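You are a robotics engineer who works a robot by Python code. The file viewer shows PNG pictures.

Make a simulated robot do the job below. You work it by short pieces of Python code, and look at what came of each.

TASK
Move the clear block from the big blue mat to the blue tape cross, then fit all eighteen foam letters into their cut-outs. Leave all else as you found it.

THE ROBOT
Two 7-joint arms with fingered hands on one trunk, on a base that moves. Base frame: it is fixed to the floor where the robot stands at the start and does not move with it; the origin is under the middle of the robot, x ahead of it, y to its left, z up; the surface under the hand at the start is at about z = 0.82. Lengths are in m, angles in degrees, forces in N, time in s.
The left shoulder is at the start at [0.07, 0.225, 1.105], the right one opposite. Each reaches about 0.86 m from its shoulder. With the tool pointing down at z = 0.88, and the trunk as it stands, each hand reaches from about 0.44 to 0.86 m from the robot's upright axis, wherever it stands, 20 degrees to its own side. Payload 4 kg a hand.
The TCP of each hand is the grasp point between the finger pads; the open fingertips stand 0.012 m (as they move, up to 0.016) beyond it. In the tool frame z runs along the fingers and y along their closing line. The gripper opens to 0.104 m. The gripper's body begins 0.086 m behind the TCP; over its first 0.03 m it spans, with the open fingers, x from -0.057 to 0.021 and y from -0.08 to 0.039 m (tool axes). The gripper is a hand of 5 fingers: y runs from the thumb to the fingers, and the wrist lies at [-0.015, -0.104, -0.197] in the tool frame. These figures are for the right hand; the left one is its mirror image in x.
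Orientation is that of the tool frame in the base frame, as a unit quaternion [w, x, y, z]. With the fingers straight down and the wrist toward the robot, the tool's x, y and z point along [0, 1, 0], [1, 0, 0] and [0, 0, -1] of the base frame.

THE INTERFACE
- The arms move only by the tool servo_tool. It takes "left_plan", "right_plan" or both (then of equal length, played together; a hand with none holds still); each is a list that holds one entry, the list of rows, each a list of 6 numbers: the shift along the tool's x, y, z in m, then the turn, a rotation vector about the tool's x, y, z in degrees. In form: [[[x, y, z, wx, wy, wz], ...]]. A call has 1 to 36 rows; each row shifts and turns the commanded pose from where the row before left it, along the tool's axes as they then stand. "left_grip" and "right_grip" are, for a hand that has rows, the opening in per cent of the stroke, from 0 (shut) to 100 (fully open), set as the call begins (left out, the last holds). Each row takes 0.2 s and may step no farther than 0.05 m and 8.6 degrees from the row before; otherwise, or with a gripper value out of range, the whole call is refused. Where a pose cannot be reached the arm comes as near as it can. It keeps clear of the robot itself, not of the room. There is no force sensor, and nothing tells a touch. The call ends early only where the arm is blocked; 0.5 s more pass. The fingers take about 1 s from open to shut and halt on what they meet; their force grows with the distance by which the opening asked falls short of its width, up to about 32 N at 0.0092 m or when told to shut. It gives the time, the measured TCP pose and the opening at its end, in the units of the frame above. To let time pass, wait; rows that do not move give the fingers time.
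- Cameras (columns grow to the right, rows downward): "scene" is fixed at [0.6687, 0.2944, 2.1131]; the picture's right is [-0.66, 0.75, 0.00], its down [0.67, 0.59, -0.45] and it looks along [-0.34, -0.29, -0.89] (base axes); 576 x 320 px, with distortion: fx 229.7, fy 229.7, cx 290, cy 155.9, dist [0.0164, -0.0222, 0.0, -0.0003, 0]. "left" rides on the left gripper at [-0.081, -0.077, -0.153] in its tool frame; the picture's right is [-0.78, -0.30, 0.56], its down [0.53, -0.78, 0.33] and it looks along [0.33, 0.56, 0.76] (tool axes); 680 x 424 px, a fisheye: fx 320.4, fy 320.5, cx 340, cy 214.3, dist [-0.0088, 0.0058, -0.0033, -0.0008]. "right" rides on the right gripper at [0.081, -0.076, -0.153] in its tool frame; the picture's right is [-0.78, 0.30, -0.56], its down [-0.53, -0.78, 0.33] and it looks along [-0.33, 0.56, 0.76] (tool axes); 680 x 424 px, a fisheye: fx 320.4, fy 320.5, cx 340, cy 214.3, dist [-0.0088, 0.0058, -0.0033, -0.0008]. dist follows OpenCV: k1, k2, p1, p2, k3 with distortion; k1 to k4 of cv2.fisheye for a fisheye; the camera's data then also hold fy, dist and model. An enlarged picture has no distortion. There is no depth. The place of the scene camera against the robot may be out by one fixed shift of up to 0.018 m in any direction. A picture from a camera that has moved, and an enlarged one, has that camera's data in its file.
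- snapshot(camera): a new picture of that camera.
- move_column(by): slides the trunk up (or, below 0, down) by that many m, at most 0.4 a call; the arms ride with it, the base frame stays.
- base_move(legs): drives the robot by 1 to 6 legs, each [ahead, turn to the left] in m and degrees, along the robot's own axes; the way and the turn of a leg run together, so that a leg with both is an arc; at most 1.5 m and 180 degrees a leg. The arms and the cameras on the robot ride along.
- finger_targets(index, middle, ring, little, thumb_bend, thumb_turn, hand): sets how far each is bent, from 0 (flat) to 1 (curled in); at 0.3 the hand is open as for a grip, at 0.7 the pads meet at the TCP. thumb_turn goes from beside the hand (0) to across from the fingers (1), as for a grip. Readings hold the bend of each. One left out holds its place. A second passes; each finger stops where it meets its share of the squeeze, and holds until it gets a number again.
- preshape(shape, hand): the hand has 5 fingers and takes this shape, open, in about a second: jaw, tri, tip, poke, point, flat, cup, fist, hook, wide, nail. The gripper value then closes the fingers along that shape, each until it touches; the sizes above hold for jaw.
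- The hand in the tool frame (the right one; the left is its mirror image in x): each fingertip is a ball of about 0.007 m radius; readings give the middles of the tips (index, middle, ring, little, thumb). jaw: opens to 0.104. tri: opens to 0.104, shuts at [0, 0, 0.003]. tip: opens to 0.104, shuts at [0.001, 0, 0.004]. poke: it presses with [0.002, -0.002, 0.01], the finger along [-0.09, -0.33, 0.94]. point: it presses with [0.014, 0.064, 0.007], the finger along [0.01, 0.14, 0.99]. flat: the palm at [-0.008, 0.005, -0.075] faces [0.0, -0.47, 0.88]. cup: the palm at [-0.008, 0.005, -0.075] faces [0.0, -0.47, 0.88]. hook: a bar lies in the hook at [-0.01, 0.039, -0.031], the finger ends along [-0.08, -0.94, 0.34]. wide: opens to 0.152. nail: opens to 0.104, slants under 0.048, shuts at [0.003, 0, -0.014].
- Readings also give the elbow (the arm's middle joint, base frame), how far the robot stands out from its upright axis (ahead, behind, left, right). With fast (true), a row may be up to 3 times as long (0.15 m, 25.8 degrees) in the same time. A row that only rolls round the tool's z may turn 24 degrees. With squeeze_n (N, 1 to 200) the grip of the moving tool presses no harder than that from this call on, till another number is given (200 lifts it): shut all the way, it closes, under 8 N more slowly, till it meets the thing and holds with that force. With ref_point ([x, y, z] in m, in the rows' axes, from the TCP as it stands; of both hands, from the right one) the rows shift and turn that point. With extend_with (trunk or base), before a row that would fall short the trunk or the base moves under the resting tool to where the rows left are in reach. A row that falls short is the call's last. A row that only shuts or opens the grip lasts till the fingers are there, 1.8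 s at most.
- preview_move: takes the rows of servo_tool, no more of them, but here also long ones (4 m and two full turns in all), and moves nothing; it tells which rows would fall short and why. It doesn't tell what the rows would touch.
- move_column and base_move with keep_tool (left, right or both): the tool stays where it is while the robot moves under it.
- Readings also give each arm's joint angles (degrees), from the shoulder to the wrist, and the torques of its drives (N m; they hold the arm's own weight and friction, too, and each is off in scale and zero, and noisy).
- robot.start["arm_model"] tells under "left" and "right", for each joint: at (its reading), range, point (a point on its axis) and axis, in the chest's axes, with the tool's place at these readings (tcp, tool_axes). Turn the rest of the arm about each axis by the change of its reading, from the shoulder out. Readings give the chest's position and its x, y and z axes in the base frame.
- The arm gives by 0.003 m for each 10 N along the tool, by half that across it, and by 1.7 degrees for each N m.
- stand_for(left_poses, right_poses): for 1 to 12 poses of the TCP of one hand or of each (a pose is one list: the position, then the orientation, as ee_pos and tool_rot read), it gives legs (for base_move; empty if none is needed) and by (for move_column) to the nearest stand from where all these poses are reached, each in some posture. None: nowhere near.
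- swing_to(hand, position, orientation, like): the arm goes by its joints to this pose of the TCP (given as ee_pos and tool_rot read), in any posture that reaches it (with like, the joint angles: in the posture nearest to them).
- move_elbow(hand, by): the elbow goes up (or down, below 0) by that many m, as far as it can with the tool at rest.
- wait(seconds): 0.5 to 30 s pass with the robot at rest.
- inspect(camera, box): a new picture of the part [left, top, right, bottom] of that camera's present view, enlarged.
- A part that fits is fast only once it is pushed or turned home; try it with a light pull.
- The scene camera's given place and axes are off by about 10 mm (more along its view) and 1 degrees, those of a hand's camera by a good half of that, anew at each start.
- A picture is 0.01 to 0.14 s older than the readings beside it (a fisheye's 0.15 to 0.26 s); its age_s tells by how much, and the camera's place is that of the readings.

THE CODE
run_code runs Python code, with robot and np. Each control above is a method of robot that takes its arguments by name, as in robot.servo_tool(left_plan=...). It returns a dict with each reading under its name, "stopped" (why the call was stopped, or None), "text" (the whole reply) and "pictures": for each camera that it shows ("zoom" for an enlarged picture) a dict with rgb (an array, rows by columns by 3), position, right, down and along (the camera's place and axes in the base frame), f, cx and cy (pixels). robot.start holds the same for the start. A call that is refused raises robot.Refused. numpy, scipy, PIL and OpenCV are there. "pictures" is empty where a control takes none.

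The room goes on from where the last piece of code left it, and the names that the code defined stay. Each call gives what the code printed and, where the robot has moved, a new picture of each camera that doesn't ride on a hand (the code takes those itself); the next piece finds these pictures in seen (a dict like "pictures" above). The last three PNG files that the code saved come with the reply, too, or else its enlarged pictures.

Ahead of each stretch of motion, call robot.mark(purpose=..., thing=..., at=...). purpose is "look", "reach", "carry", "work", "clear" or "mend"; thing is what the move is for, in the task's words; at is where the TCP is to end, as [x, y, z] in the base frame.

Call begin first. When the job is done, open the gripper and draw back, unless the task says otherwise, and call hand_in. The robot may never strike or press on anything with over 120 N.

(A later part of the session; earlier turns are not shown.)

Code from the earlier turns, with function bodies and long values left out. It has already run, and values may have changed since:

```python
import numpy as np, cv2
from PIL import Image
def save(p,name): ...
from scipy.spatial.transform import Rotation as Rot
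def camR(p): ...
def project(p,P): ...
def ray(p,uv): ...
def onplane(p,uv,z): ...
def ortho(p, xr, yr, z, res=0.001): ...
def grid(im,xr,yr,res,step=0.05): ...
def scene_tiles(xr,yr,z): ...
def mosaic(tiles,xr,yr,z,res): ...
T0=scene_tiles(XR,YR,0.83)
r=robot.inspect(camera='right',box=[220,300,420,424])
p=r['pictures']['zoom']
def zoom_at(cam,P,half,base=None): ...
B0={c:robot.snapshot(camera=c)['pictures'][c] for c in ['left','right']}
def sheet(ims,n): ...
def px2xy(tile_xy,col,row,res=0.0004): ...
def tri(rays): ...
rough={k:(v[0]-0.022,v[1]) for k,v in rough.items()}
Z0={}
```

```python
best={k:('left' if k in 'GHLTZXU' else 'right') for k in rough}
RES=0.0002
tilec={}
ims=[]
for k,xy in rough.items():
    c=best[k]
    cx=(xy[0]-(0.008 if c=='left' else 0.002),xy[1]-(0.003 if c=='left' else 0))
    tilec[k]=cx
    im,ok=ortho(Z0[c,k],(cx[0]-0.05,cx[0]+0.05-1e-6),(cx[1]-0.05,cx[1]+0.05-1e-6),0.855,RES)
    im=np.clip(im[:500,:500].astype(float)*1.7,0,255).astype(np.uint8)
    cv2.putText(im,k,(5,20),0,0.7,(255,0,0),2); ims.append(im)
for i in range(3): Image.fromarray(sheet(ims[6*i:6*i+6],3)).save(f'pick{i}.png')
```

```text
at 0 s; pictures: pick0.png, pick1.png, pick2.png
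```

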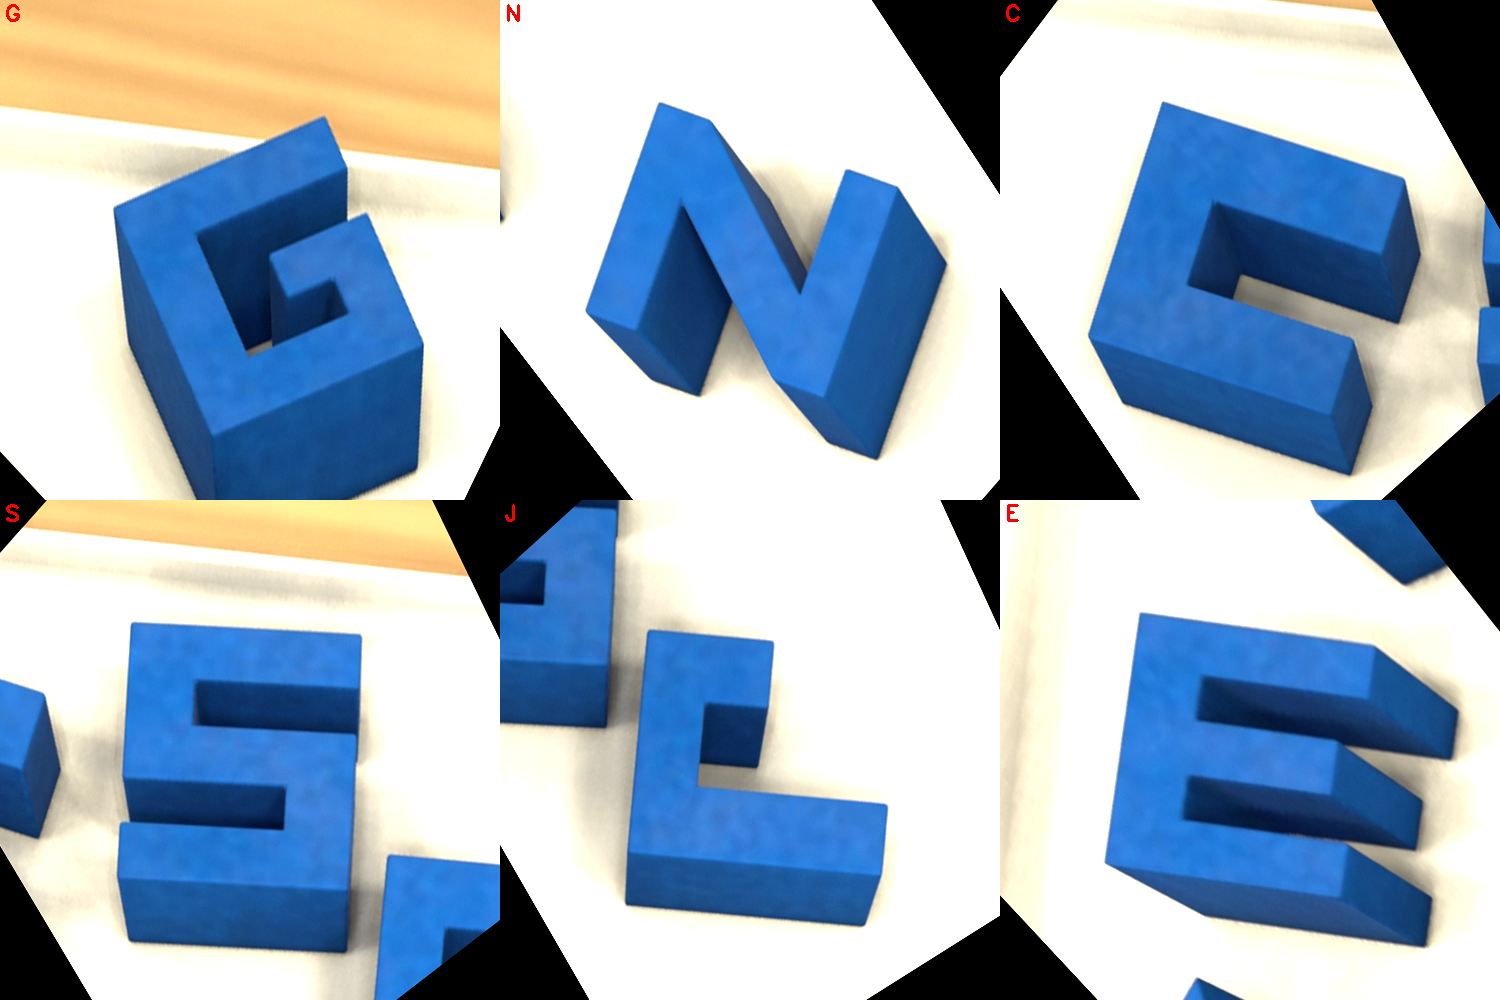

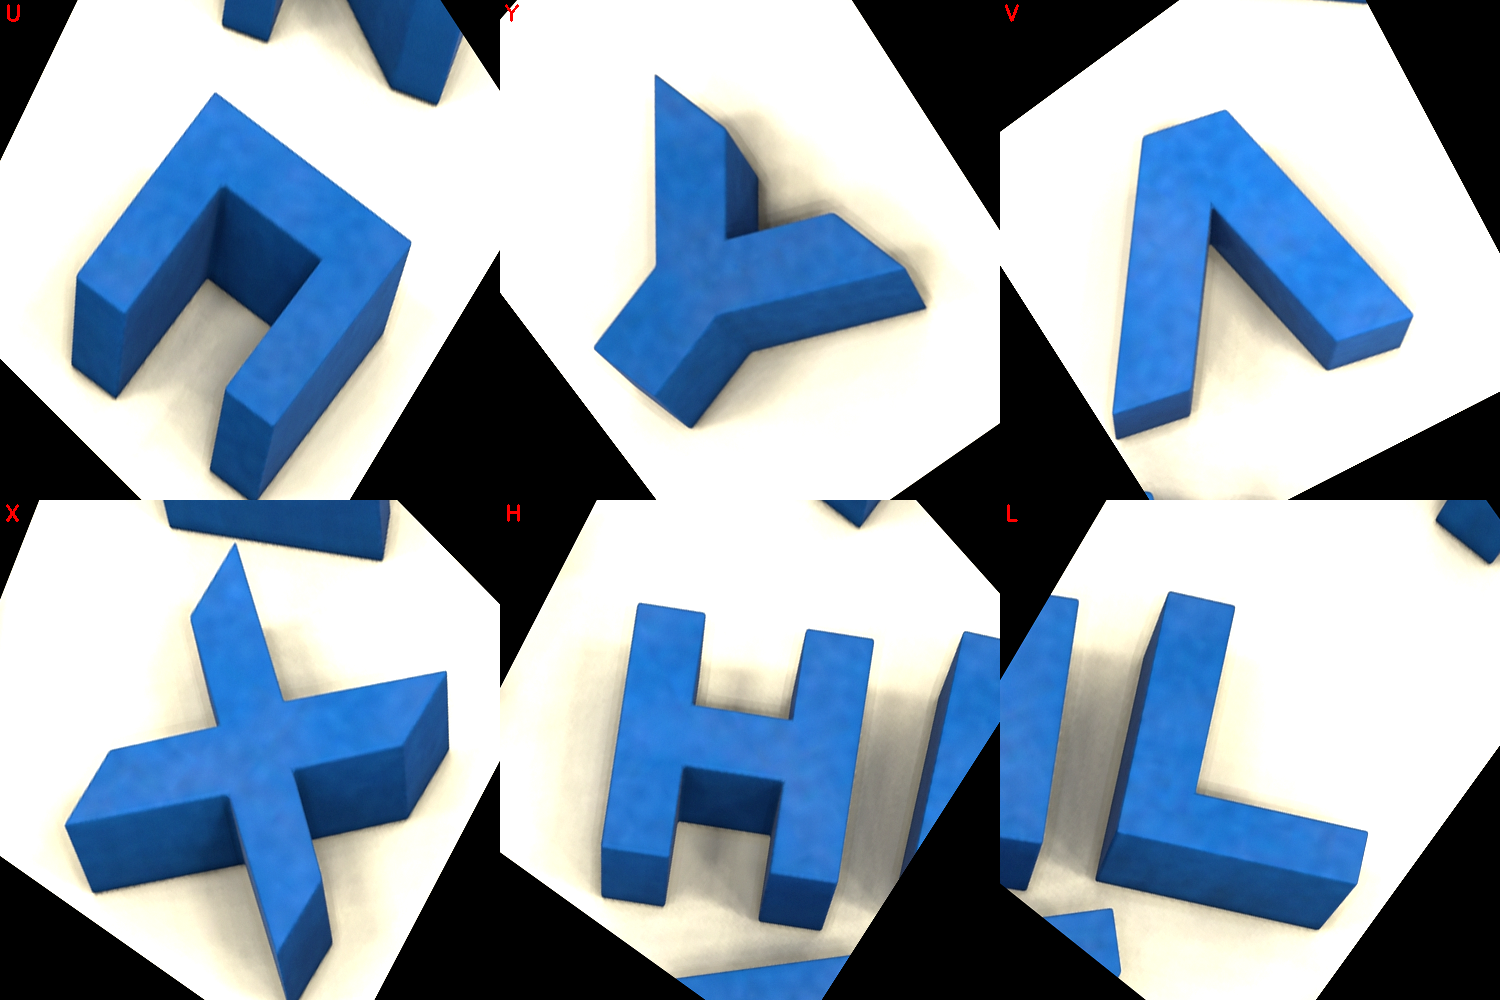

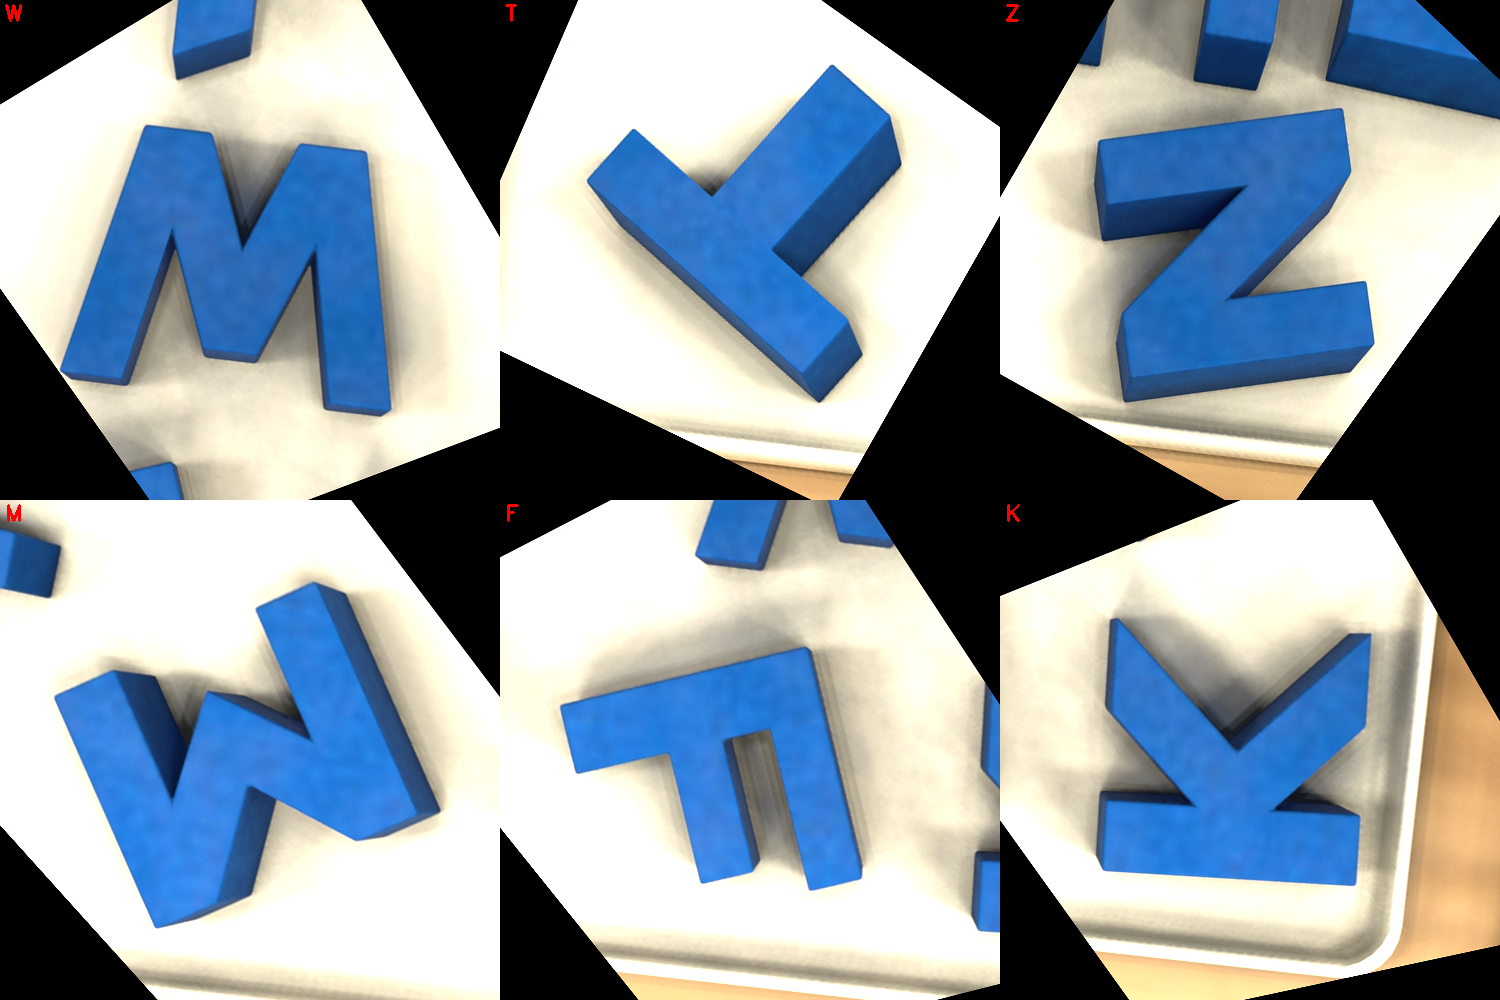

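```python
picks={
'G':([(115,208),(325,117),(346,167),(197,233),(248,353),(348,311),(333,278),(288,297),(270,254),(368,213),(423,345),(214,436)],(0,1)),
'N':([(659,103),(711,121),(801,294),(846,170),(898,187),(824,397),(772,378),(682,203),(637,329),(586,311)],(0,9)),
'C':([(1163,102),(1405,179),(1381,254),(1214,201),(1187,285),(1354,339),(1330,414),(1089,336)],(0,7)),
'S':([(132,623),(361,635),(359,688),(196,680),(193,725),(355,734),(348,889),(118,877),(121,823),(283,830),(286,786),(124,777)],(0,1)),
'J':([(648,630),(773,642),(768,708),(705,703),(697,787),(887,805),(881,876),(628,852)],(0,7)),
'E':([(1141,613),(1375,645),(1368,699),(1202,676),(1196,720),(1338,740),(1331,795),(1188,775),(1182,820),(1346,843),(1339,897),(1105,863)],(0,1)),
'U':([(215,93),(411,242),(273,427),(227,388),(321,260),(223,185),(125,312),(77,275)],(0,7)),
'Y':([(655,75),(724,128),(725,239),(833,213),(904,267),(717,316),(656,397),(595,348),(656,268)],(0,4)),
'V':([(1144,137),(1226,110),(1413,315),(1335,342),(1213,204),(1192,389),(1113,413)],(2,6)),
'X':([(235,543),(284,702),(446,671),(403,746),(294,769),(323,877),(279,951),(229,796),(66,826),(110,750),(217,727),(191,617)],(8,0)),
'H':([(639,603),(705,613),(694,705),(792,719),(807,629),(874,639),(838,882),(771,873),(783,781),(683,767),(669,856),(603,847)],(0,5)),
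'L':([(1169,592),(1235,606),(1197,793),(1368,832),(1356,885),(1117,832)],(5,4)),
'W':([(146,125),(212,133),(242,248),(301,144),(367,151),(384,410),(324,404),(316,246),(257,354),(204,349),(173,229),(124,378),(61,370)],(5,12)),
'T':([(587,181),(634,129),(712,196),(832,65),(889,115),(772,249),(848,318),(803,374)],(7,0)),
'Z':([(1099,141),(1342,108),(1351,171),(1227,299),(1366,281),(1374,344),(1131,377),(1123,314),(1247,185),(1107,203)],(0,6)),
'M':([(55,696),(113,670),(172,800),(207,691),(314,741),(256,608),(314,582),(416,815),(357,840),(249,786),(215,902),(157,928)],(7,11)),
'F':([(561,705),(806,647),(861,878),(810,890),(772,730),(724,741),(753,871),(702,883),(669,753),(577,773)],(1,2)),
'K':([(1118,619),(1238,751),(1371,634),(1366,727),(1272,811),(1360,815),(1356,885),(1104,870),(1108,801),(1196,806),(1113,712)],(7,0))}
ren={'N':'Z','Z':'N','C':'U','U':'C'}
def R2(a): return np.array([[np.cos(a),-np.sin(a)],[np.sin(a),np.cos(a)]])
LET={}
for i,k in enumerate(rough):
    pts,(a,b)=picks[k]; pts=np.array(pts,float)-[(i%3)*500,((i%6)//3)*500]
    W=np.array([px2xy(tilec[k],c,r,RES) for c,r in pts])
    d=W[b]-W[a]; ang=np.arctan2(d[1],d[0])
    q=W@R2(ang); c=(q.min(0)+q.max(0))/2; q-=c; cw=R2(ang)@c
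    if cv2.contourArea(q.astype(np.float32)*1000,True)<0: q=q[::-1]
    n=ren.get(k,k)
    LET[n]=dict(poly=q,pose=np.array([cw[0],cw[1],0.855,ang,0,0]),old=k,cam=best[k])
    print(n,best[k],np.round(cw,3),round(np.degrees(ang)),np.round(np.ptp(q,axis=0)*1000,1))
ims=[]
for n,L in LET.items():
    im=np.full((200,200,3),255,np.uint8)
    cv2.fillPoly(im,[np.round(L['poly']*[2500,-2500]+100).astype(np.int32)],(30,80,200)); cv2.putText(im,n,(5,20),0,0.7,(255,0,0),2); ims.append(im)
Image.fromarray(sheet(ims,6)).save('shapes.png')
# mat from right camera and scene
MZ0=[robot.inspect(camera='right',box=b)['pictures']['zoom'] for b in ([225,375,305,424],[285,385,365,424],[350,370,440,424],[260,305,340,380],[420,385,500,424])]
xr=(0.33,0.65);yr=(-0.6,-0.05)
Image.fromarray(grid(mosaic(MZ0,xr,yr,0.84,0.0004),xr,yr,0.0004)).save('mat_r.png')
Image.fromarray(grid(mosaic(T0,xr,yr,0.84,0.0004),xr,yr,0.0004)).save('mat_s.png')
```

```text
G left [0.785 0.32 ] -67 [46.  49.7]
Z right [0.761 0.234] 161 [44.6 50.7]
U right [0.756 0.121] 162 [49.4 50.8]
S right [0.76 0.05] -93 [46.2 50.9]
J right [ 0.715 -0.003] 175 [44.8 50.8]
E right [0.715 0.355] -98 [47.7 50.9]
C left [0.668 0.258] 143 [46.2 49.6]
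Y right [0.652 0.153] -128 [62.9 50.9]
V right [0.634 0.023] 108 [63.1 50.9]
X left [0.622 0.352] -31 [65.9 49.9]
H left [0.576 0.28 ] -99 [47.8 49.4]
L left [0.569 0.216] -103 [49.2 49.2]
W right [0.558 0.032] 83 [65.1 51.3]
T left [0.533 0.363] 48 [57.9 50.1]
N left [0.509 0.268] -172 [47.6 49.2]
M right [0.512 0.153] 114 [56.7 50.9]
F right [0.49  0.065] -167 [47.6 50.4]
K right [ 0.486 -0.016] -3 [50.5 50.7]
at 0 s; pictures: shapes.png, mat_r.png, mat_s.png
```

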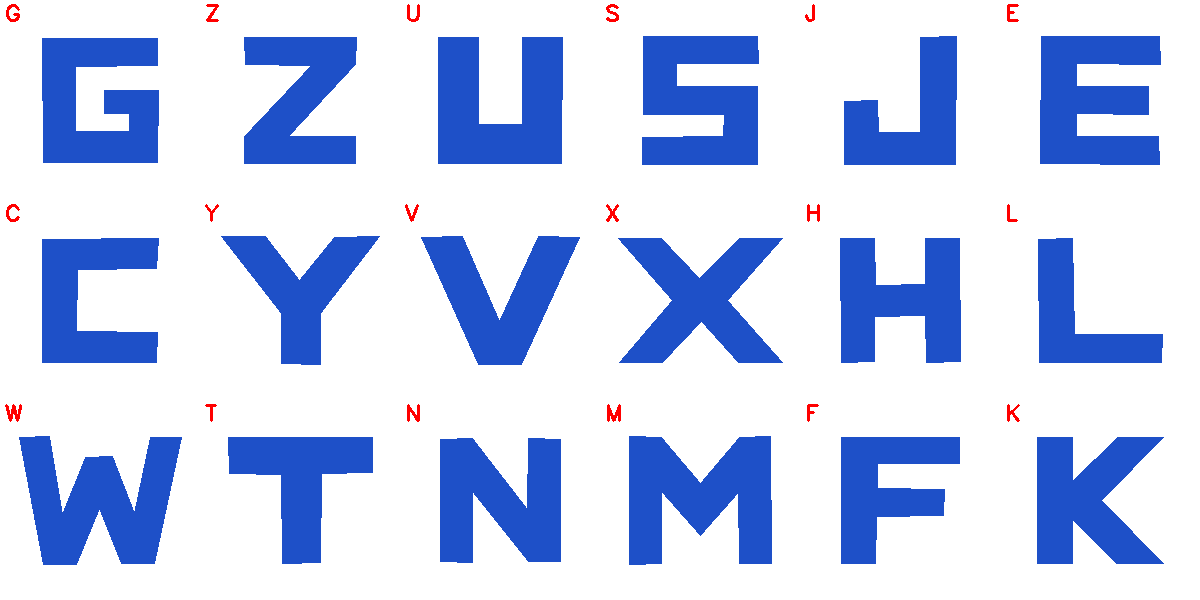

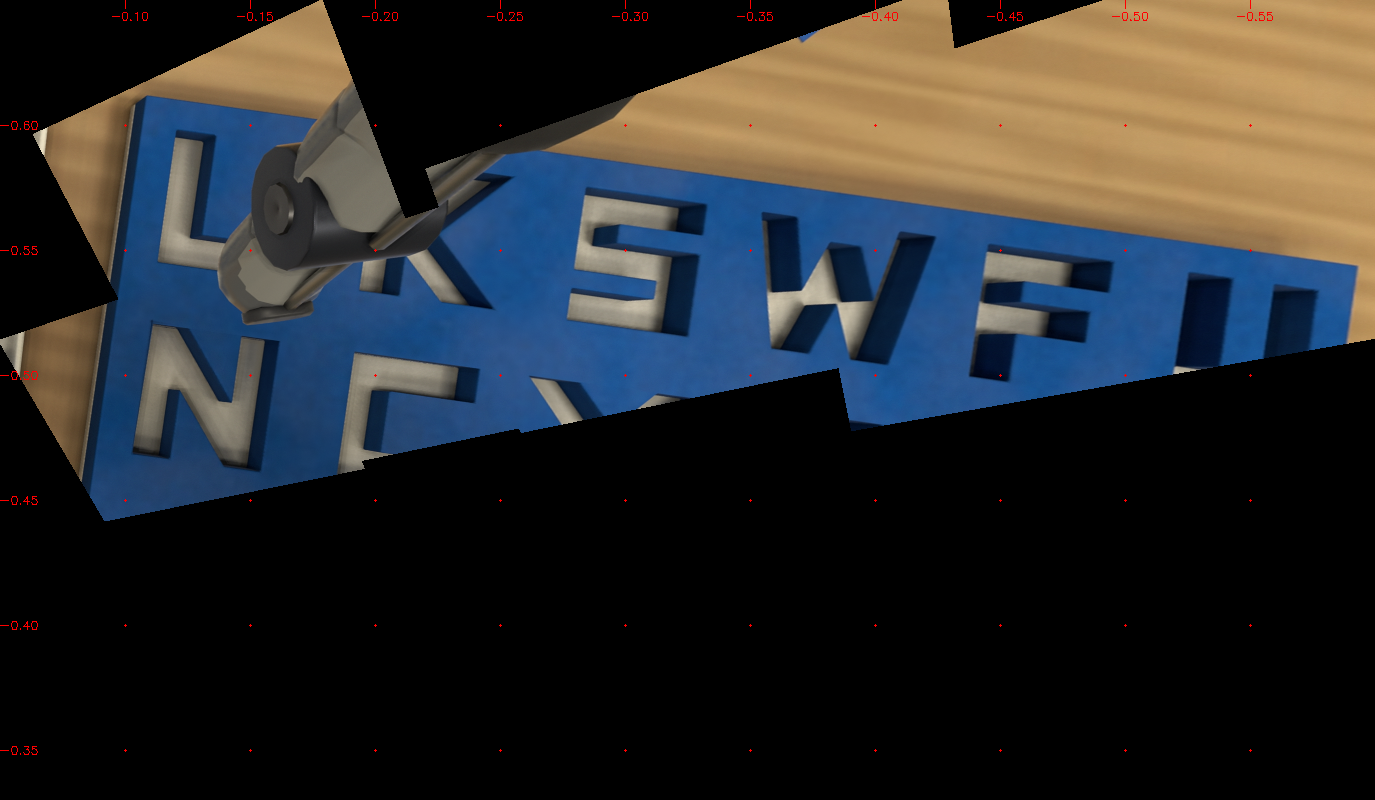

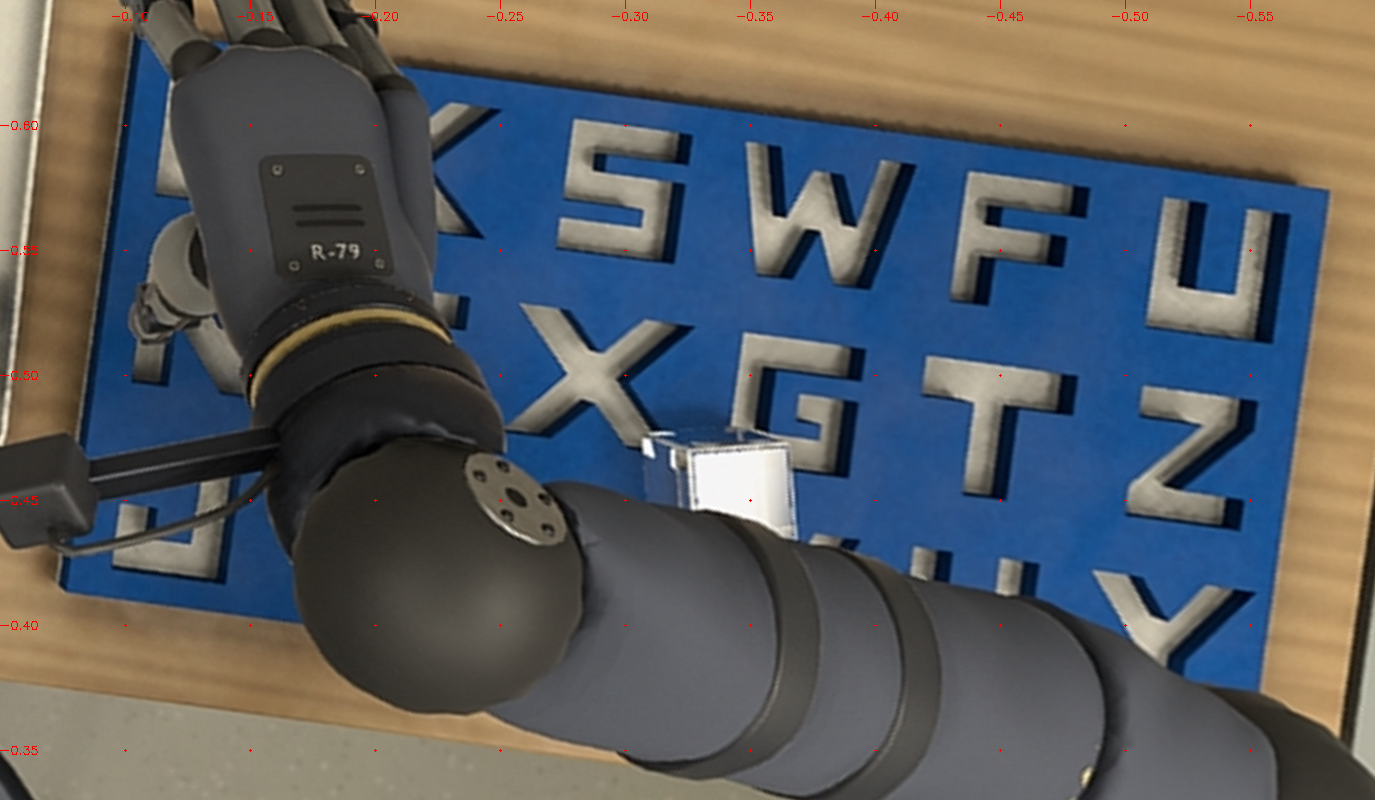

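```python
AM=robot.start['arm_model']
def rotv(a,t):
    a=np.asarray(a,float); return Rot.from_rotvec(a/np.linalg.norm(a)*t).as_matrix()
def fk_all(h,q):
    m=AM[h]; R=np.eye(3); t=np.zeros(3); pts=[];axs=[]
    for i in range(7):
        p=np.array(m['point'][i]); a=np.array(m['axis'][i])
        pts.append(R@p+t); axs.append(R@a)
        Ri=rotv(a,np.radians(q[i]-m['at'][i])); t=t+R@(p-Ri@p); R=R@Ri
    return R@np.array(m['tcp'])+t, R@np.array(m['tool_axes']).T, np.array(pts), np.array(axs)
for h in ['right','left']:
    P,Rm,pts,axs=fk_all(h,np.zeros(7)); print(h,np.round(P,4),'\n',np.round(Rm,3),'\n',np.round(pts,4),'\n',np.round(axs,3))
r=robot.preview_move(right_plan=[[[0.3,0.1,0.15,0,0,0]]]); print(r['text'])
print([a for a in dir(robot) if not a.startswith('_')])
r=robot.inspect(camera='scene',box=[130,100,400,320]); save(r['pictures']['zoom'],'z1.png')
```

```text
right [ 0.0346 -0.21   -0.8603] 
 [[ 0.     0.799 -0.602]
 [ 1.     0.     0.   ]
 [ 0.    -0.602 -0.799]] 
 [[ 6.980e-02 -1.552e-01  1.000e-04]
 [ 6.970e-02 -2.252e-01  1.000e-04]
 [ 6.980e-02 -2.251e-01 -9.890e-02]
 [ 8.980e-02 -2.251e-01 -3.299e-01]
 [ 6.980e-02 -2.251e-01 -4.292e-01]
 [ 6.980e-02 -2.251e-01 -6.399e-01]
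 [ 6.980e-02 -2.251e-01 -6.949e-01]] 
 [[ 0. -1. -0.]
 [-1.  0. -0.]
 [ 0.  0. -1.]
 [ 0. -1. -0.]
 [ 0.  0. -1.]
 [-0. -1. -0.]
 [ 0.  0. -1.]]
left [ 0.0346  0.2099 -0.8602] 
 [[-0.     0.799 -0.602]
 [ 1.     0.     0.   ]
 [ 0.    -0.602 -0.799]] 
 [[ 6.980e-02  1.548e-01  1.000e-04]
 [ 6.980e-02  2.248e-01  1.000e-04]
 [ 6.980e-02  2.248e-01 -9.890e-02]
 [ 8.990e-02  2.248e-01 -3.299e-01]
 [ 6.990e-02  2.249e-01 -4.291e-01]
 [ 6.990e-02  2.249e-01 -6.399e-01]
 [ 6.990e-02  2.249e-01 -6.948e-01]] 
 [[ 0. -1. -0.]
 [ 1. -0.  0.]
 [-0. -0.  1.]
 [-0. -1. -0.]
 [-0. -0.  1.]
 [-0. -1. -0.]
 [-0. -0.  1.]]
right hand would fall short: row 1 (row 1: joint 2 at its end (1 is at the shoulder); short by 0.084 m and 0.0 degrees; no clear posture reaches the last pose from here; with extend_with the robot looks for a place from which the rows are in reach)
right fingertips at the last pose, as now bent (base frame): [[0.742, 0.258, 0.903], [0.743, 0.241, 0.902], [0.743, 0.224, 0.906], [0.741, 0.209, 0.925], [0.625, 0.252, 0.904]]
['Refused', 'start']
at 0 s; pictures: scene, z1.png
```

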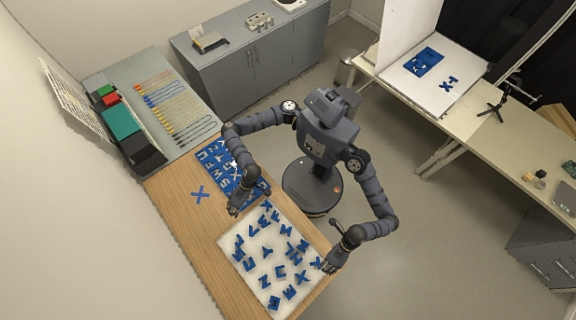

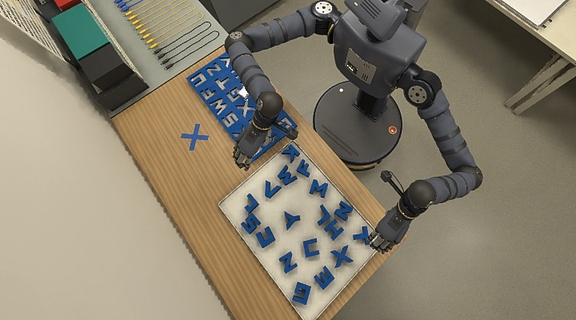

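```python
P0,R0,pts0,_=fk_all('right',np.zeros(7))
SH=np.array([0.0698,-0.2251,0]); EL=np.array([0.02,0,-0.33]); WC=np.array([0,0,-0.64])
wr_tool=R0.T@(SH+WC-P0); print(wr_tool)
LIM=np.array(AM['right']['range'])
def Ry(a): return Rot.from_rotvec(np.outer(np.atleast_1d(a),[0,1,0])).as_matrix()
q4s=np.radians(np.linspace(8,144,400)); ws=EL+np.einsum('nij,j->ni',Ry(-q4s),WC-EL); ds=np.linalg.norm(ws,axis=1)
SW=np.radians(np.arange(-180,180,5.))
def toolR(psi):
    c,s=np.cos(psi),np.sin(psi); return np.array([[-s,c,0],[c,s,0],[0,0,-1.]])
def Rz(a): c,s=np.cos(a),np.sin(a); return np.array([[c,-s,0],[s,c,0],[0,0,1.]])
def ik_all(P,R,base):
    bx,by,bh,cz=base; Rb=Rz(np.radians(bh))
    P=Rb.T@(np.array(P)-[bx,by,cz]); R=Rb.T@R
    w=P+R@wr_tool-SH; d=np.linalg.norm(w)
    if d>ds[0] or d<ds[-1]: return None
    q4=np.interp(-d,-ds,q4s); R4=Ry(-q4)[0]; w0=EL+R4@(WC-EL)
    a=w0/np.linalg.norm(w0); b=w/d; v=np.cross(a,b)
    Ra=Rot.from_rotvec(v/np.linalg.norm(v)*np.arccos(np.clip(a@b,-1,1))).as_matrix()
    Rs=Rot.from_rotvec(np.outer(SW,b)).as_matrix()@Ra
    q2=-np.arcsin(np.clip(-Rs[:,1,2],-1,1)); q1=-np.arctan2(Rs[:,0,2],Rs[:,2,2]); q3=-np.arctan2(Rs[:,1,0],Rs[:,1,1])
    Rw=np.transpose(Rs@R4,(0,2,1))@(R@R0.T)
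    q6=-np.arccos(np.clip(Rw[:,2,2],-1,1)); q5=-np.arctan2(Rw[:,1,2],Rw[:,0,2]); q7=-np.arctan2(Rw[:,2,1],-Rw[:,2,0])
    wrap=lambda x:(x+np.pi)%(2*np.pi)-np.pi
    Q=np.degrees(np.stack([q1,q2,q3,np.full_like(q1,q4),wrap(q5+np.pi),-q6,wrap(q7+np.pi)],1))
    Q[:,0]=(Q[:,0]+120)%360-120
    el=SH+Rs@EL
    return Q,el+[0,0,cz],SH+w+[0,0,cz]
def margin(P,R,base,ret=False):
    o=ik_all(P,R,base)
    if o is None: return (-99,None) if ret else -99
    Q,el,wr=o
    m=np.minimum(Q-LIM[:,0],LIM[:,1]-Q); m[:,3]=np.minimum(Q[:,3]-15,144-Q[:,3]); m=m.min(1)
    m=np.minimum(m,(el[:,2]-0.93)*500)
    i=m.argmax()
    return (m[i],Q[i]) if ret else m[i]
o=ik_all(robot.start['right_ee_pos'],toolR(0),(0,0,0,1.104)); i=np.abs(o[0]-AM['right']['at']).sum(1).argmin(); print(o[0][i],o[1][i])
matyaw=np.radians(-98)
eR=np.array([np.cos(matyaw),np.sin(matyaw)]); eU=np.array([-eR[1],eR[0]])
rows_=['LKSWFU','NCXGTZ','JMEVHY']
HOLE0={ch:np.array([0.548,-0.300])+eR*0.079*(j-2)-eU*0.077*i for i,row in enumerate(rows_) for j,ch in enumerate(row)}
wrapd=lambda x:(x+180)%360-180
def letter_opts(k,base,step=90):
    L=LET[k]; out=[]
    for g in range(0,360,step):
        m1=min(margin([*L['pose'][:2],z],toolR(L['pose'][3]+np.radians(g)),base) for z in (0.85,0.90))
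        for s in ([0,180] if k in 'SZNHX' else [0]):
            m2=min(margin([*HOLE0[k],z],toolR(matyaw+np.radians(g+s)),base) for z in (0.85,0.90)) if m1>-50 else -99
            out.append((min(m1,m2),g,s,m1,m2))
    return sorted(out,reverse=True)
import time,itertools
t=time.time(); res=[]
for bx,by,bh,cz in itertools.product([0.05,0.12,0.18],[-0.05,0.05,0.15],[0,15,30,45],[1.104,1.2]):
    base=(bx,by,bh,cz); ms={k:letter_opts(k,base)[0][0] for k in LET}
    res.append((sum(v>3 for v in ms.values()),round(min(ms.values())),base,''.join(k for k,v in ms.items() if v<=3)))
for r in sorted(res,reverse=True)[:25]: print(r)
print(time.time()-t)
```

```text
[-0.01507806 -0.10446058 -0.19715603]
[  96.13632383   22.85134955  -71.67338764   94.33357169 -117.92222776
   96.68850235 -114.80160177] [ 0.37881616 -0.33575722  1.14354737]
(np.int64(18), 14, (0.05, 0.15, 30, 1.2), '')
(np.int64(18), 14, (0.05, 0.05, 30, 1.2), '')
(np.int64(18), 13, (0.12, 0.15, 15, 1.2), '')
(np.int64(18), 13, (0.05, 0.15, 45, 1.2), '')
(np.int64(18), 12, (0.18, 0.15, 0, 1.2), '')
(np.int64(18), 12, (0.05, 0.15, 30, 1.104), '')
(np.int64(18), 11, (0.05, 0.05, 45, 1.2), '')
(np.int64(18), 10, (0.05, 0.05, 30, 1.104), '')
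(np.int64(18), 9, (0.12, 0.15, 15, 1.104), '')
(np.int64(18), 9, (0.12, 0.15, 0, 1.104), '')
(np.int64(18), 9, (0.05, 0.15, 45, 1.104), '')
(np.int64(18), 8, (0.18, 0.15, 0, 1.104), '')
(np.int64(18), 8, (0.12, 0.15, 30, 1.2), '')
(np.int64(18), 7, (0.05, 0.05, 45, 1.104), '')
(np.int64(18), 6, (0.12, 0.05, 15, 1.2), '')
(np.int64(18), 5, (0.12, 0.15, 45, 1.2), '')
(np.int64(18), 4, (0.12, 0.15, 30, 1.104), '')
(np.int64(18), 3, (0.12, 0.05, 30, 1.2), '')
(np.int64(17), 3, (0.18, 0.15, 15, 1.2), 'J')
(np.int64(17), 3, (0.05, -0.05, 45, 1.2), 'G')
(np.int64(17), 2, (0.18, 0.15, 30, 1.2), 'J')
(np.int64(17), 2, (0.12, 0.05, 15, 1.104), 'G')
(np.int64(17), 1, (0.12, 0.15, 45, 1.104), 'M')
(np.int64(17), -99, (0.18, 0.15, 15, 1.104), 'J')
(np.int64(17), -99, (0.12, 0.05, 45, 1.2), 'J')
6.829967498779297
at 0 s; pictures: none, as the robot has not moved
```

```python
from scipy.optimize import least_squares
from scipy import ndimage as ndi
def inpoly(poly,q):
    x=q[...,0][...,None];y=q[...,1][...,None]; a=poly; b=np.roll(poly,-1,0)
    c=((a[:,1]>y)!=(b[:,1]>y))&(x<(b[:,0]-a[:,0])*(y-a[:,1])/(b[:,1]-a[:,1]+1e-15)+a[:,0])
    return c.sum(-1)%2==1
def sdist(poly,q):
    a=poly;e=np.roll(poly,-1,0)-a; d=q[...,None,:]-a
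    t=np.clip((d*e).sum(-1)/(e*e).sum(-1),0,1); D=np.linalg.norm(d-t[...,None]*e,axis=-1).min(-1)
    return np.where(inpoly(poly,q),-D,D)
def normals(poly):
    e=np.roll(poly,-1,0)-poly; l=np.linalg.norm(e,axis=1); return np.stack([e[:,1],-e[:,0]],1)/l[:,None],l
def offset(poly,d):
    n,_=normals(poly); m=np.roll(n,1,0); return poly+d*(n+m)/(1+(n*m).sum(1))[:,None]
def poseRt(p):
    return Rot.from_rotvec([p[4],p[5],0]).as_matrix()@Rz(p[3]),np.asarray(p[:3])
def corrcam(p,d):
    # d: shift (3) and turn (3) in the camera's own axes
    q=dict(p); Rc=camR(p).T; q['position']=p['position']+Rc@d[:3]; Rc=Rc@Rot.from_rotvec(d[3:]).as_matrix()
    u,_,vt=np.linalg.svd(Rc); Rc=u@vt
    q['right'],q['down'],q['along']=Rc.T; return q
def fimg(p):
    if '_f' not in p: p['_f']=cv2.GaussianBlur(p['rgb'].astype(np.float32),(0,0),0.8)
    return p['_f']
def mpts(poly,h,ei,t,lev):
    a=poly[ei];b=poly[(ei+1)%len(poly)]; return np.c_[a+(b-a)*t[:,None],-h*lev]
def measure(cam,poly,h,R,t,hole=False,rng=0.0015,step=0.003,bottom=True,occ=None,minc=3.):
    n,l=normals(poly); ei=[];tt=[];lev=[]
    C=R.T@(cam['position']-t)
    for i in range(len(poly)):
        m=max(1,int((l[i]-0.003)/step)); ts=(0.0015+(np.arange(m)+0.5)/m*(l[i]-0.003))/l[i]
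        face=(C[:2]-poly[i])@n[i]*(-1 if hole else 1)/C[2]*h   # seen width of the wall
        if 0<face<0.0009: continue
        ei+=[i]*m;tt+=list(ts);lev+=[0]*m
        if bottom and face>0.0015: ei+=[i]*m;tt+=list(ts);lev+=[1]*m
    ei=np.array(ei,int);tt=np.array(tt);lev=np.array(lev,float)
    if len(ei)==0: return None
    P=mpts(poly,h,ei,tt,lev); ok=np.ones(len(P),bool)
    b=lev>0
    if b.any():
        fr=np.array([0.3,0.6,1.0])[:,None,None]; Q=P[b][None,:,:2]+(C[:2]-P[b][:,:2])[None]*fr*h/(C[2]+h)
        sd=sdist(poly,Q)*(-1 if hole else 1); ok[b]=(sd[:2]>0.0001).all(0)&(sd[2]>0.001)
    Pw=P@R.T+t; E=np.c_[-n[ei,1],n[ei,0],np.zeros(len(ei))]@R.T
    if occ is not None: ok&=~occ(Pw,cam['position'])
    uv=project(cam,Pw); tv=project(cam,Pw+E*0.001)-uv; tl=np.linalg.norm(tv,axis=1); tu=tv/tl[:,None]; nu=np.stack([tu[:,1],-tu[:,0]],1)
    H,W=cam['rgb'].shape[:2]
    sc=cam['f']/np.maximum((Pw-cam['position'])@cam['along'],0.02); K=int(max(3,min(60,np.median(sc)*rng)))+2
    ok&=(uv[:,0]>K+3)&(uv[:,0]<W-K-4)&(uv[:,1]>K+3)&(uv[:,1]<H-K-4)
    if ok.sum()==0: return None
    ei,tt,lev,uv,tv,nu,sc=[a[ok] for a in (ei,tt,lev,uv,tv,nu,sc)]
    s=np.arange(-K,K+1.); G=uv[:,None,None]+nu[:,None,None]*s[None,:,None,None]+tv[:,None,None]*np.linspace(-1,1,5)[None,None,:,None]
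    G=G.reshape(len(uv),-1,2).astype(np.float32)
    pr=cv2.remap(fimg(cam),G[...,0],G[...,1],cv2.INTER_LINEAR).reshape(len(uv),len(s),5,3).mean(2)
    g=np.linalg.norm(pr[:,2:]-pr[:,:-2],axis=-1)/2; s=s[1:-1]
    pk=np.zeros_like(g,bool); pk[:,1:-1]=(g[:,1:-1]>=g[:,2:])&(g[:,1:-1]>g[:,:-2])
    scv=np.where(pk,np.sqrt(g)*np.exp(-0.5*(s/(0.7*K))**2),0); j=np.clip(scv.argmax(1),1,len(s)-2); I=np.arange(len(j))
    g0,g1,g2=g[I,j-1],g[I,j],g[I,j+1]; off=s[j]+np.clip(0.5*(g0-g2)/np.minimum(g0-2*g1+g2,-1e-6),-1,1)
    ca=pr[I,np.clip(j+1-3,0,pr.shape[1]-1)];cb=pr[I,np.clip(j+1+3,0,pr.shape[1]-1)]
    blue=lambda c:(c[:,2]>1.6*c[:,0]+6)
    good=(scv.max(1)>0)&(g1>minc*0.5)&(blue(ca)|blue(cb))
    if good.sum()==0: return None
    return dict(ei=ei[good],t=tt[good],lev=lev[good],q=(uv+nu*off[:,None])[good],n=nu[good],sc=sc[good],g=g1[good],ca=ca[good],cb=cb[good])
def resid(cam,m,poly,h,R,t):
    uv=project(cam,mpts(poly,h,m['ei'],m['t'],m['lev'])@R.T+t)
    return ((uv-m['q'])*m['n']).sum(1)/m['sc']*1000
def overlay(cam,poly,h,R,t,m=None,im=None,col=(255,255,0)):
    im=np.clip(cam['rgb']*1.4,0,255).astype(np.uint8) if im is None else im
    uv=project(cam,np.c_[poly,np.zeros(len(poly))]@R.T+t)
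    if np.abs(uv).max()<5000: cv2.polylines(im,[np.round(uv*16).astype(np.int32)],True,col,1,cv2.LINE_AA,4)
    if m is not None:
        r=resid(cam,m,poly,h,R,t)
        for q,e in zip(m['q'],r): cv2.circle(im,tuple(int(x) for x in np.round(q*16)),28,(0,255,0) if abs(e)<0.25 else (255,0,0),-1,cv2.LINE_AA,4)
    return im
# single-view refinement: shape + thickness
for k,L in LET.items():
    cam=Z0[L['cam'],L['old']]; R,t=poseRt(L['pose']); poly=L['poly'].copy(); h=0.021
    for rng in (0.003,0.0015,0.0008):
        m=measure(cam,poly,h,R,t,rng=rng)
        f=lambda x:np.r_[resid(cam,m,L['poly']+x[1:].reshape(-1,2)/1000,x[0]/1000,R,t),x[1:]*0.3]
        s=least_squares(f,np.r_[h*1000,((poly-L['poly'])*1000).ravel()],loss='soft_l1',f_scale=0.15)
        h=s.x[0]/1000; poly=L['poly']+s.x[1:].reshape(-1,2)/1000
    L['poly1']=poly; r=resid(cam,m,poly,h,R,t)
    print(k,L['cam'],round(h*1000,1),np.round(np.ptp(poly,axis=0)*1000,1),len(r),round(np.median(np.abs(r)),3))
    L['ov']=overlay(cam,poly,h,R,t,m)
Image.fromarray(sheet([LET[k]['ov'] for k in 'GWTZ'],2)).save('ov.png')
```

```text
G left 20.9 [46.4 50. ] 118 0.019
Z right 21.6 [44.9 51.1] 102 0.056
U right 21.1 [49.8 51.2] 114 0.009
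S right 21.1 [46.5 51.4] 92 0.006
J right 21.0 [44.9 51.2] 79 0.008
E right 21.2 [48.  51.3] 121 0.019
C left 20.6 [46.6 49.8] 108 0.027
Y right 21.1 [63.6 51.1] 73 0.03
V right 21.0 [63.8 51.1] 76 0.007
X left 20.5 [66.5 49.9] 103 0.014
H left 20.4 [48.1 49.6] 68 0.005
L left 21.0 [49.6 49.3] 86 0.025
W right -1.0 [66.9 51.3] 52 0.004
T left 20.8 [57.9 50.4] 85 0.026
N left 20.7 [48.  49.8] 112 0.014
M right 21.8 [57.3 51.3] 121 0.027
F right 23.6 [47.9 50.8] 58 0.01
K right 22.5 [50.9 51.1] 85 0.015
at 0 s; pictures: ov.png
```

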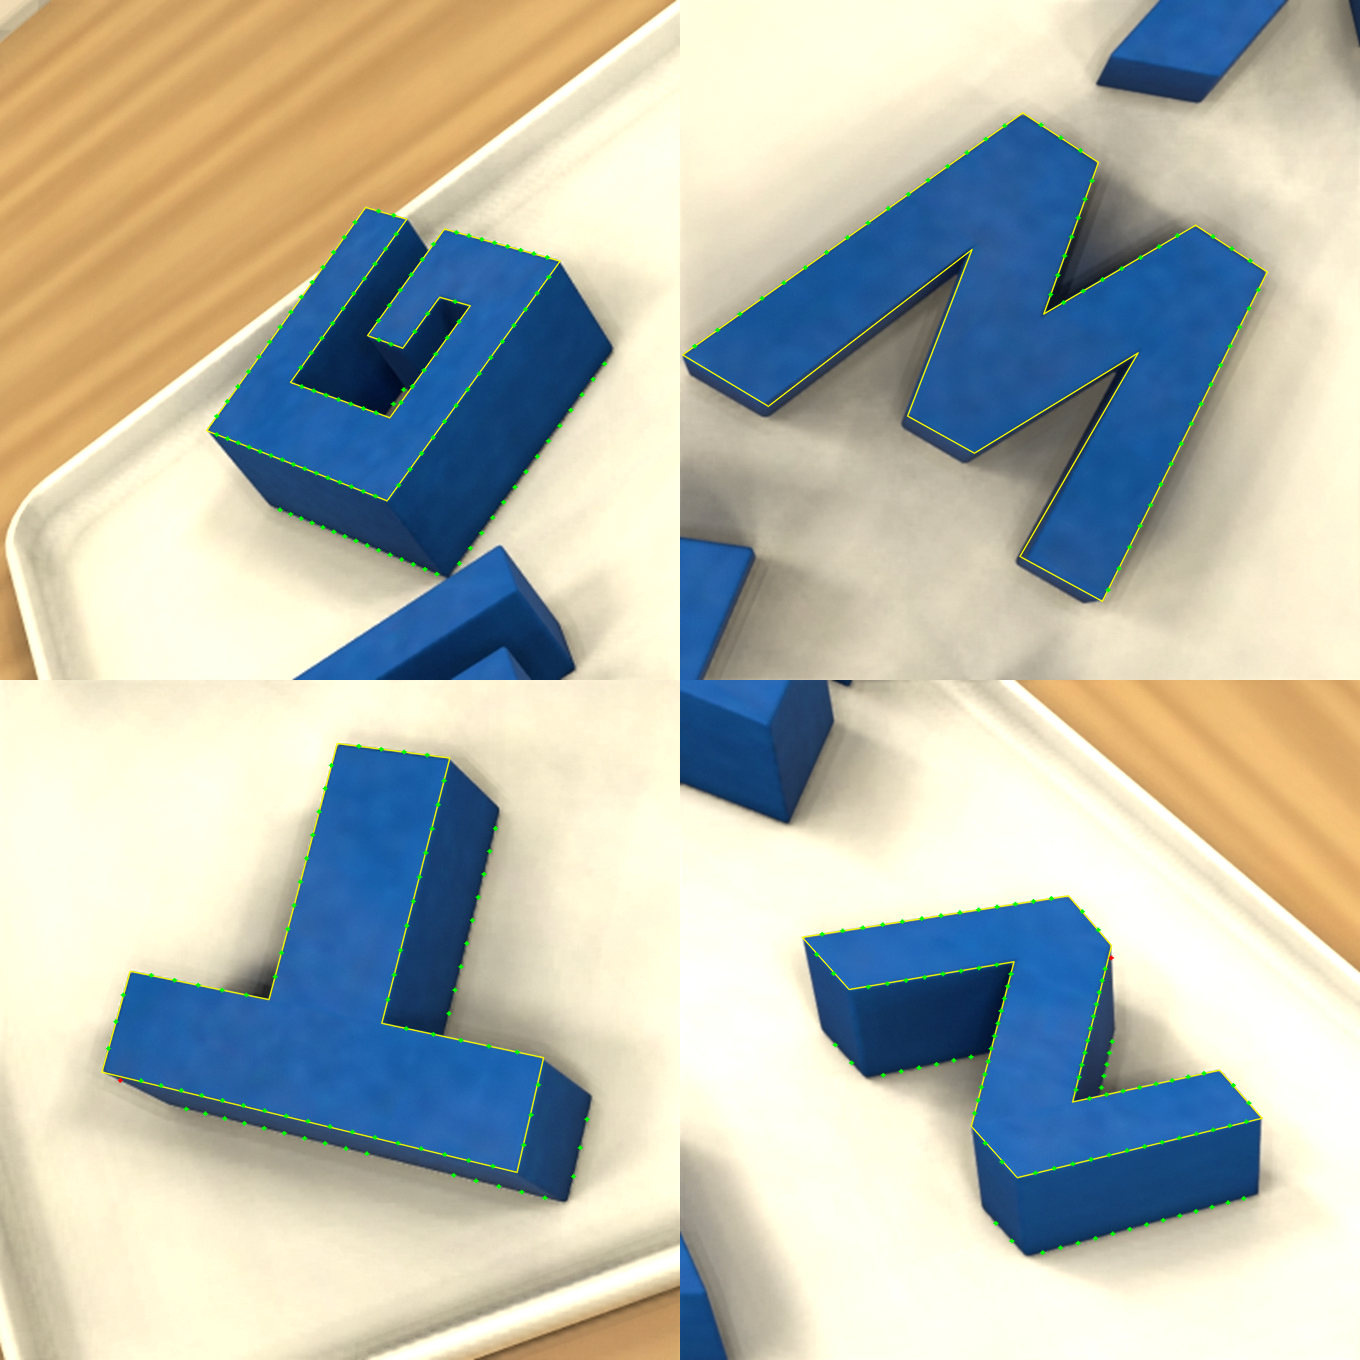

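```python
def q2R(q): return Rot.from_quat([q[1],q[2],q[3],q[0]]).as_matrix()
def R2q(R): q=Rot.from_matrix(R).as_quat(); return [q[3],q[0],q[1],q[2]]
ST=dict(r=robot.start)
def meas(): r=ST['r']; return np.array(r['right_ee_pos']),q2R(r['right_tool_rot'])
ST['P'],ST['R']=meas()
def yawof(R): return np.arctan2(R[1,1],R[0,1])
def show(r):
    P,R=np.array(r['right_ee_pos']),q2R(r['right_tool_rot'])
    print('t',r['time'],'P',P,'yaw %.2f'%np.degrees(yawof(R)),'z',np.round(R[:,2],3),'w',r['right_width'],'q',r['right_joint angles'],'el',r['right_elbow'],'stop',r['stopped'],'| err mm',np.round((P-ST['P'])*1000,1),np.round(np.degrees(Rot.from_matrix(R@ST['R'].T).as_rotvec()),2))
def rows_from(poses,P=None,R=None):
    P=ST['P'] if P is None else P; R=ST['R'] if R is None else R; rows=[]
    for Pn,Rn in poses:
        rows.append([*map(float,R.T@(Pn-P)),*map(float,np.degrees(Rot.from_matrix(R.T@Rn).as_rotvec()))]); P,R=Pn,Rn
    return rows
def ease(n):
    v=np.minimum(1,np.minimum(np.arange(n)+0.8,n-np.arange(n)-0.2)/2.2); return np.cumsum(v)/v.sum()
def line(P1,R1,vmax=0.04,wmax=8.0,P0=None,R0=None,nmin=2):
    P0=ST['P'] if P0 is None else P0; R0=ST['R'] if R0 is None else R0; P1=np.array(P1,float)
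    rv=Rot.from_matrix(R1@R0.T).as_rotvec()
    for n in range(nmin,60):
        s=ease(n); d=np.diff(np.r_[0,s]).max()
        if d*np.linalg.norm(P1-P0)<=vmax and d*np.degrees(np.linalg.norm(rv))<=wmax: break
    return [(P0+(P1-P0)*a,Rot.from_rotvec(rv*a).as_matrix()@R0) for a in s]
def go(poses,grip=None,check=True,**kw):
    rows=rows_from(poses)
    if check:
        pv=robot.preview_move(right_plan=[rows])['text']
        if 'fall short' in pv.split('\n')[0] and 'would fall short' in pv: raise RuntimeError(pv)
    if grip is not None: kw['right_grip']=float(grip)
    r=robot.servo_tool(right_plan=[rows],**kw); ST['r']=r; ST['P'],ST['R']=poses[-1]; show(r)
    if r['stopped']: print(r['text']); ST['P'],ST['R']=meas()
    return r
# mid-way pose: camera over the mat, hand leaning a little as it turns toward the block
Pm=np.array([0.52,-0.25,1.03]); Rm=rotv([0.7,0.7,0],np.radians(20))@toolR(np.radians(-35))
print(margin(Pm,Rm,(0,0,0,1.104),True))
print(robot.preview_move(right_plan=[rows_from(line(Pm,Rm))])['text'])
def simcam(P,R):
    p=dict(B0['right']); P_,R_=np.array(robot.start['right_ee_pos']),q2R(robot.start['right_tool_rot'])
    p['position']=P+R@R_.T@(p['position']-P_)
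    for a in ('right','down','along'): p[a]=R@R_.T@p[a]
    return p
def simview(P,R):
    p=simcam(P,R); im=B0['right']['rgb']//2
    for k,xy in HOLE0.items(): cv2.putText(im,k,tuple(int(a) for a in project(p,np.r_[xy,0.84])),0,0.7,(255,255,0),2)
    cv2.putText(im,'#',tuple(int(a) for a in project(p,np.r_[0.433,-0.334,0.86])),0,0.7,(255,0,0),2)
    return im
ims=[simview(Pm,Rm),simview(Pm,rotv([0.7,0.7,0],np.radians(-20))@toolR(np.radians(-35))),simview(Pm,rotv([0.,1,0],np.radians(20))@toolR(np.radians(-40))),simview(np.array([0.44,-0.33,0.95]),toolR(np.radians(-83)))]
Image.fromarray(sheet(ims,2)).save('sim.png')
```

```text
(np.float64(29.74457722554206), array([ 129.8886997 ,   49.71345982, -117.25542277,  102.00262788,
        -81.66041688,   84.08061885,  -96.85795067]))
every row is in reach
right fingertips at the last pose, as now bent (base frame): [[0.568, -0.276, 1.009], [0.559, -0.29, 1.007], [0.55, -0.305, 1.009], [0.544, -0.321, 1.027], [0.474, -0.219, 1.049]]
at 0 s; pictures: scene, sim.png
```

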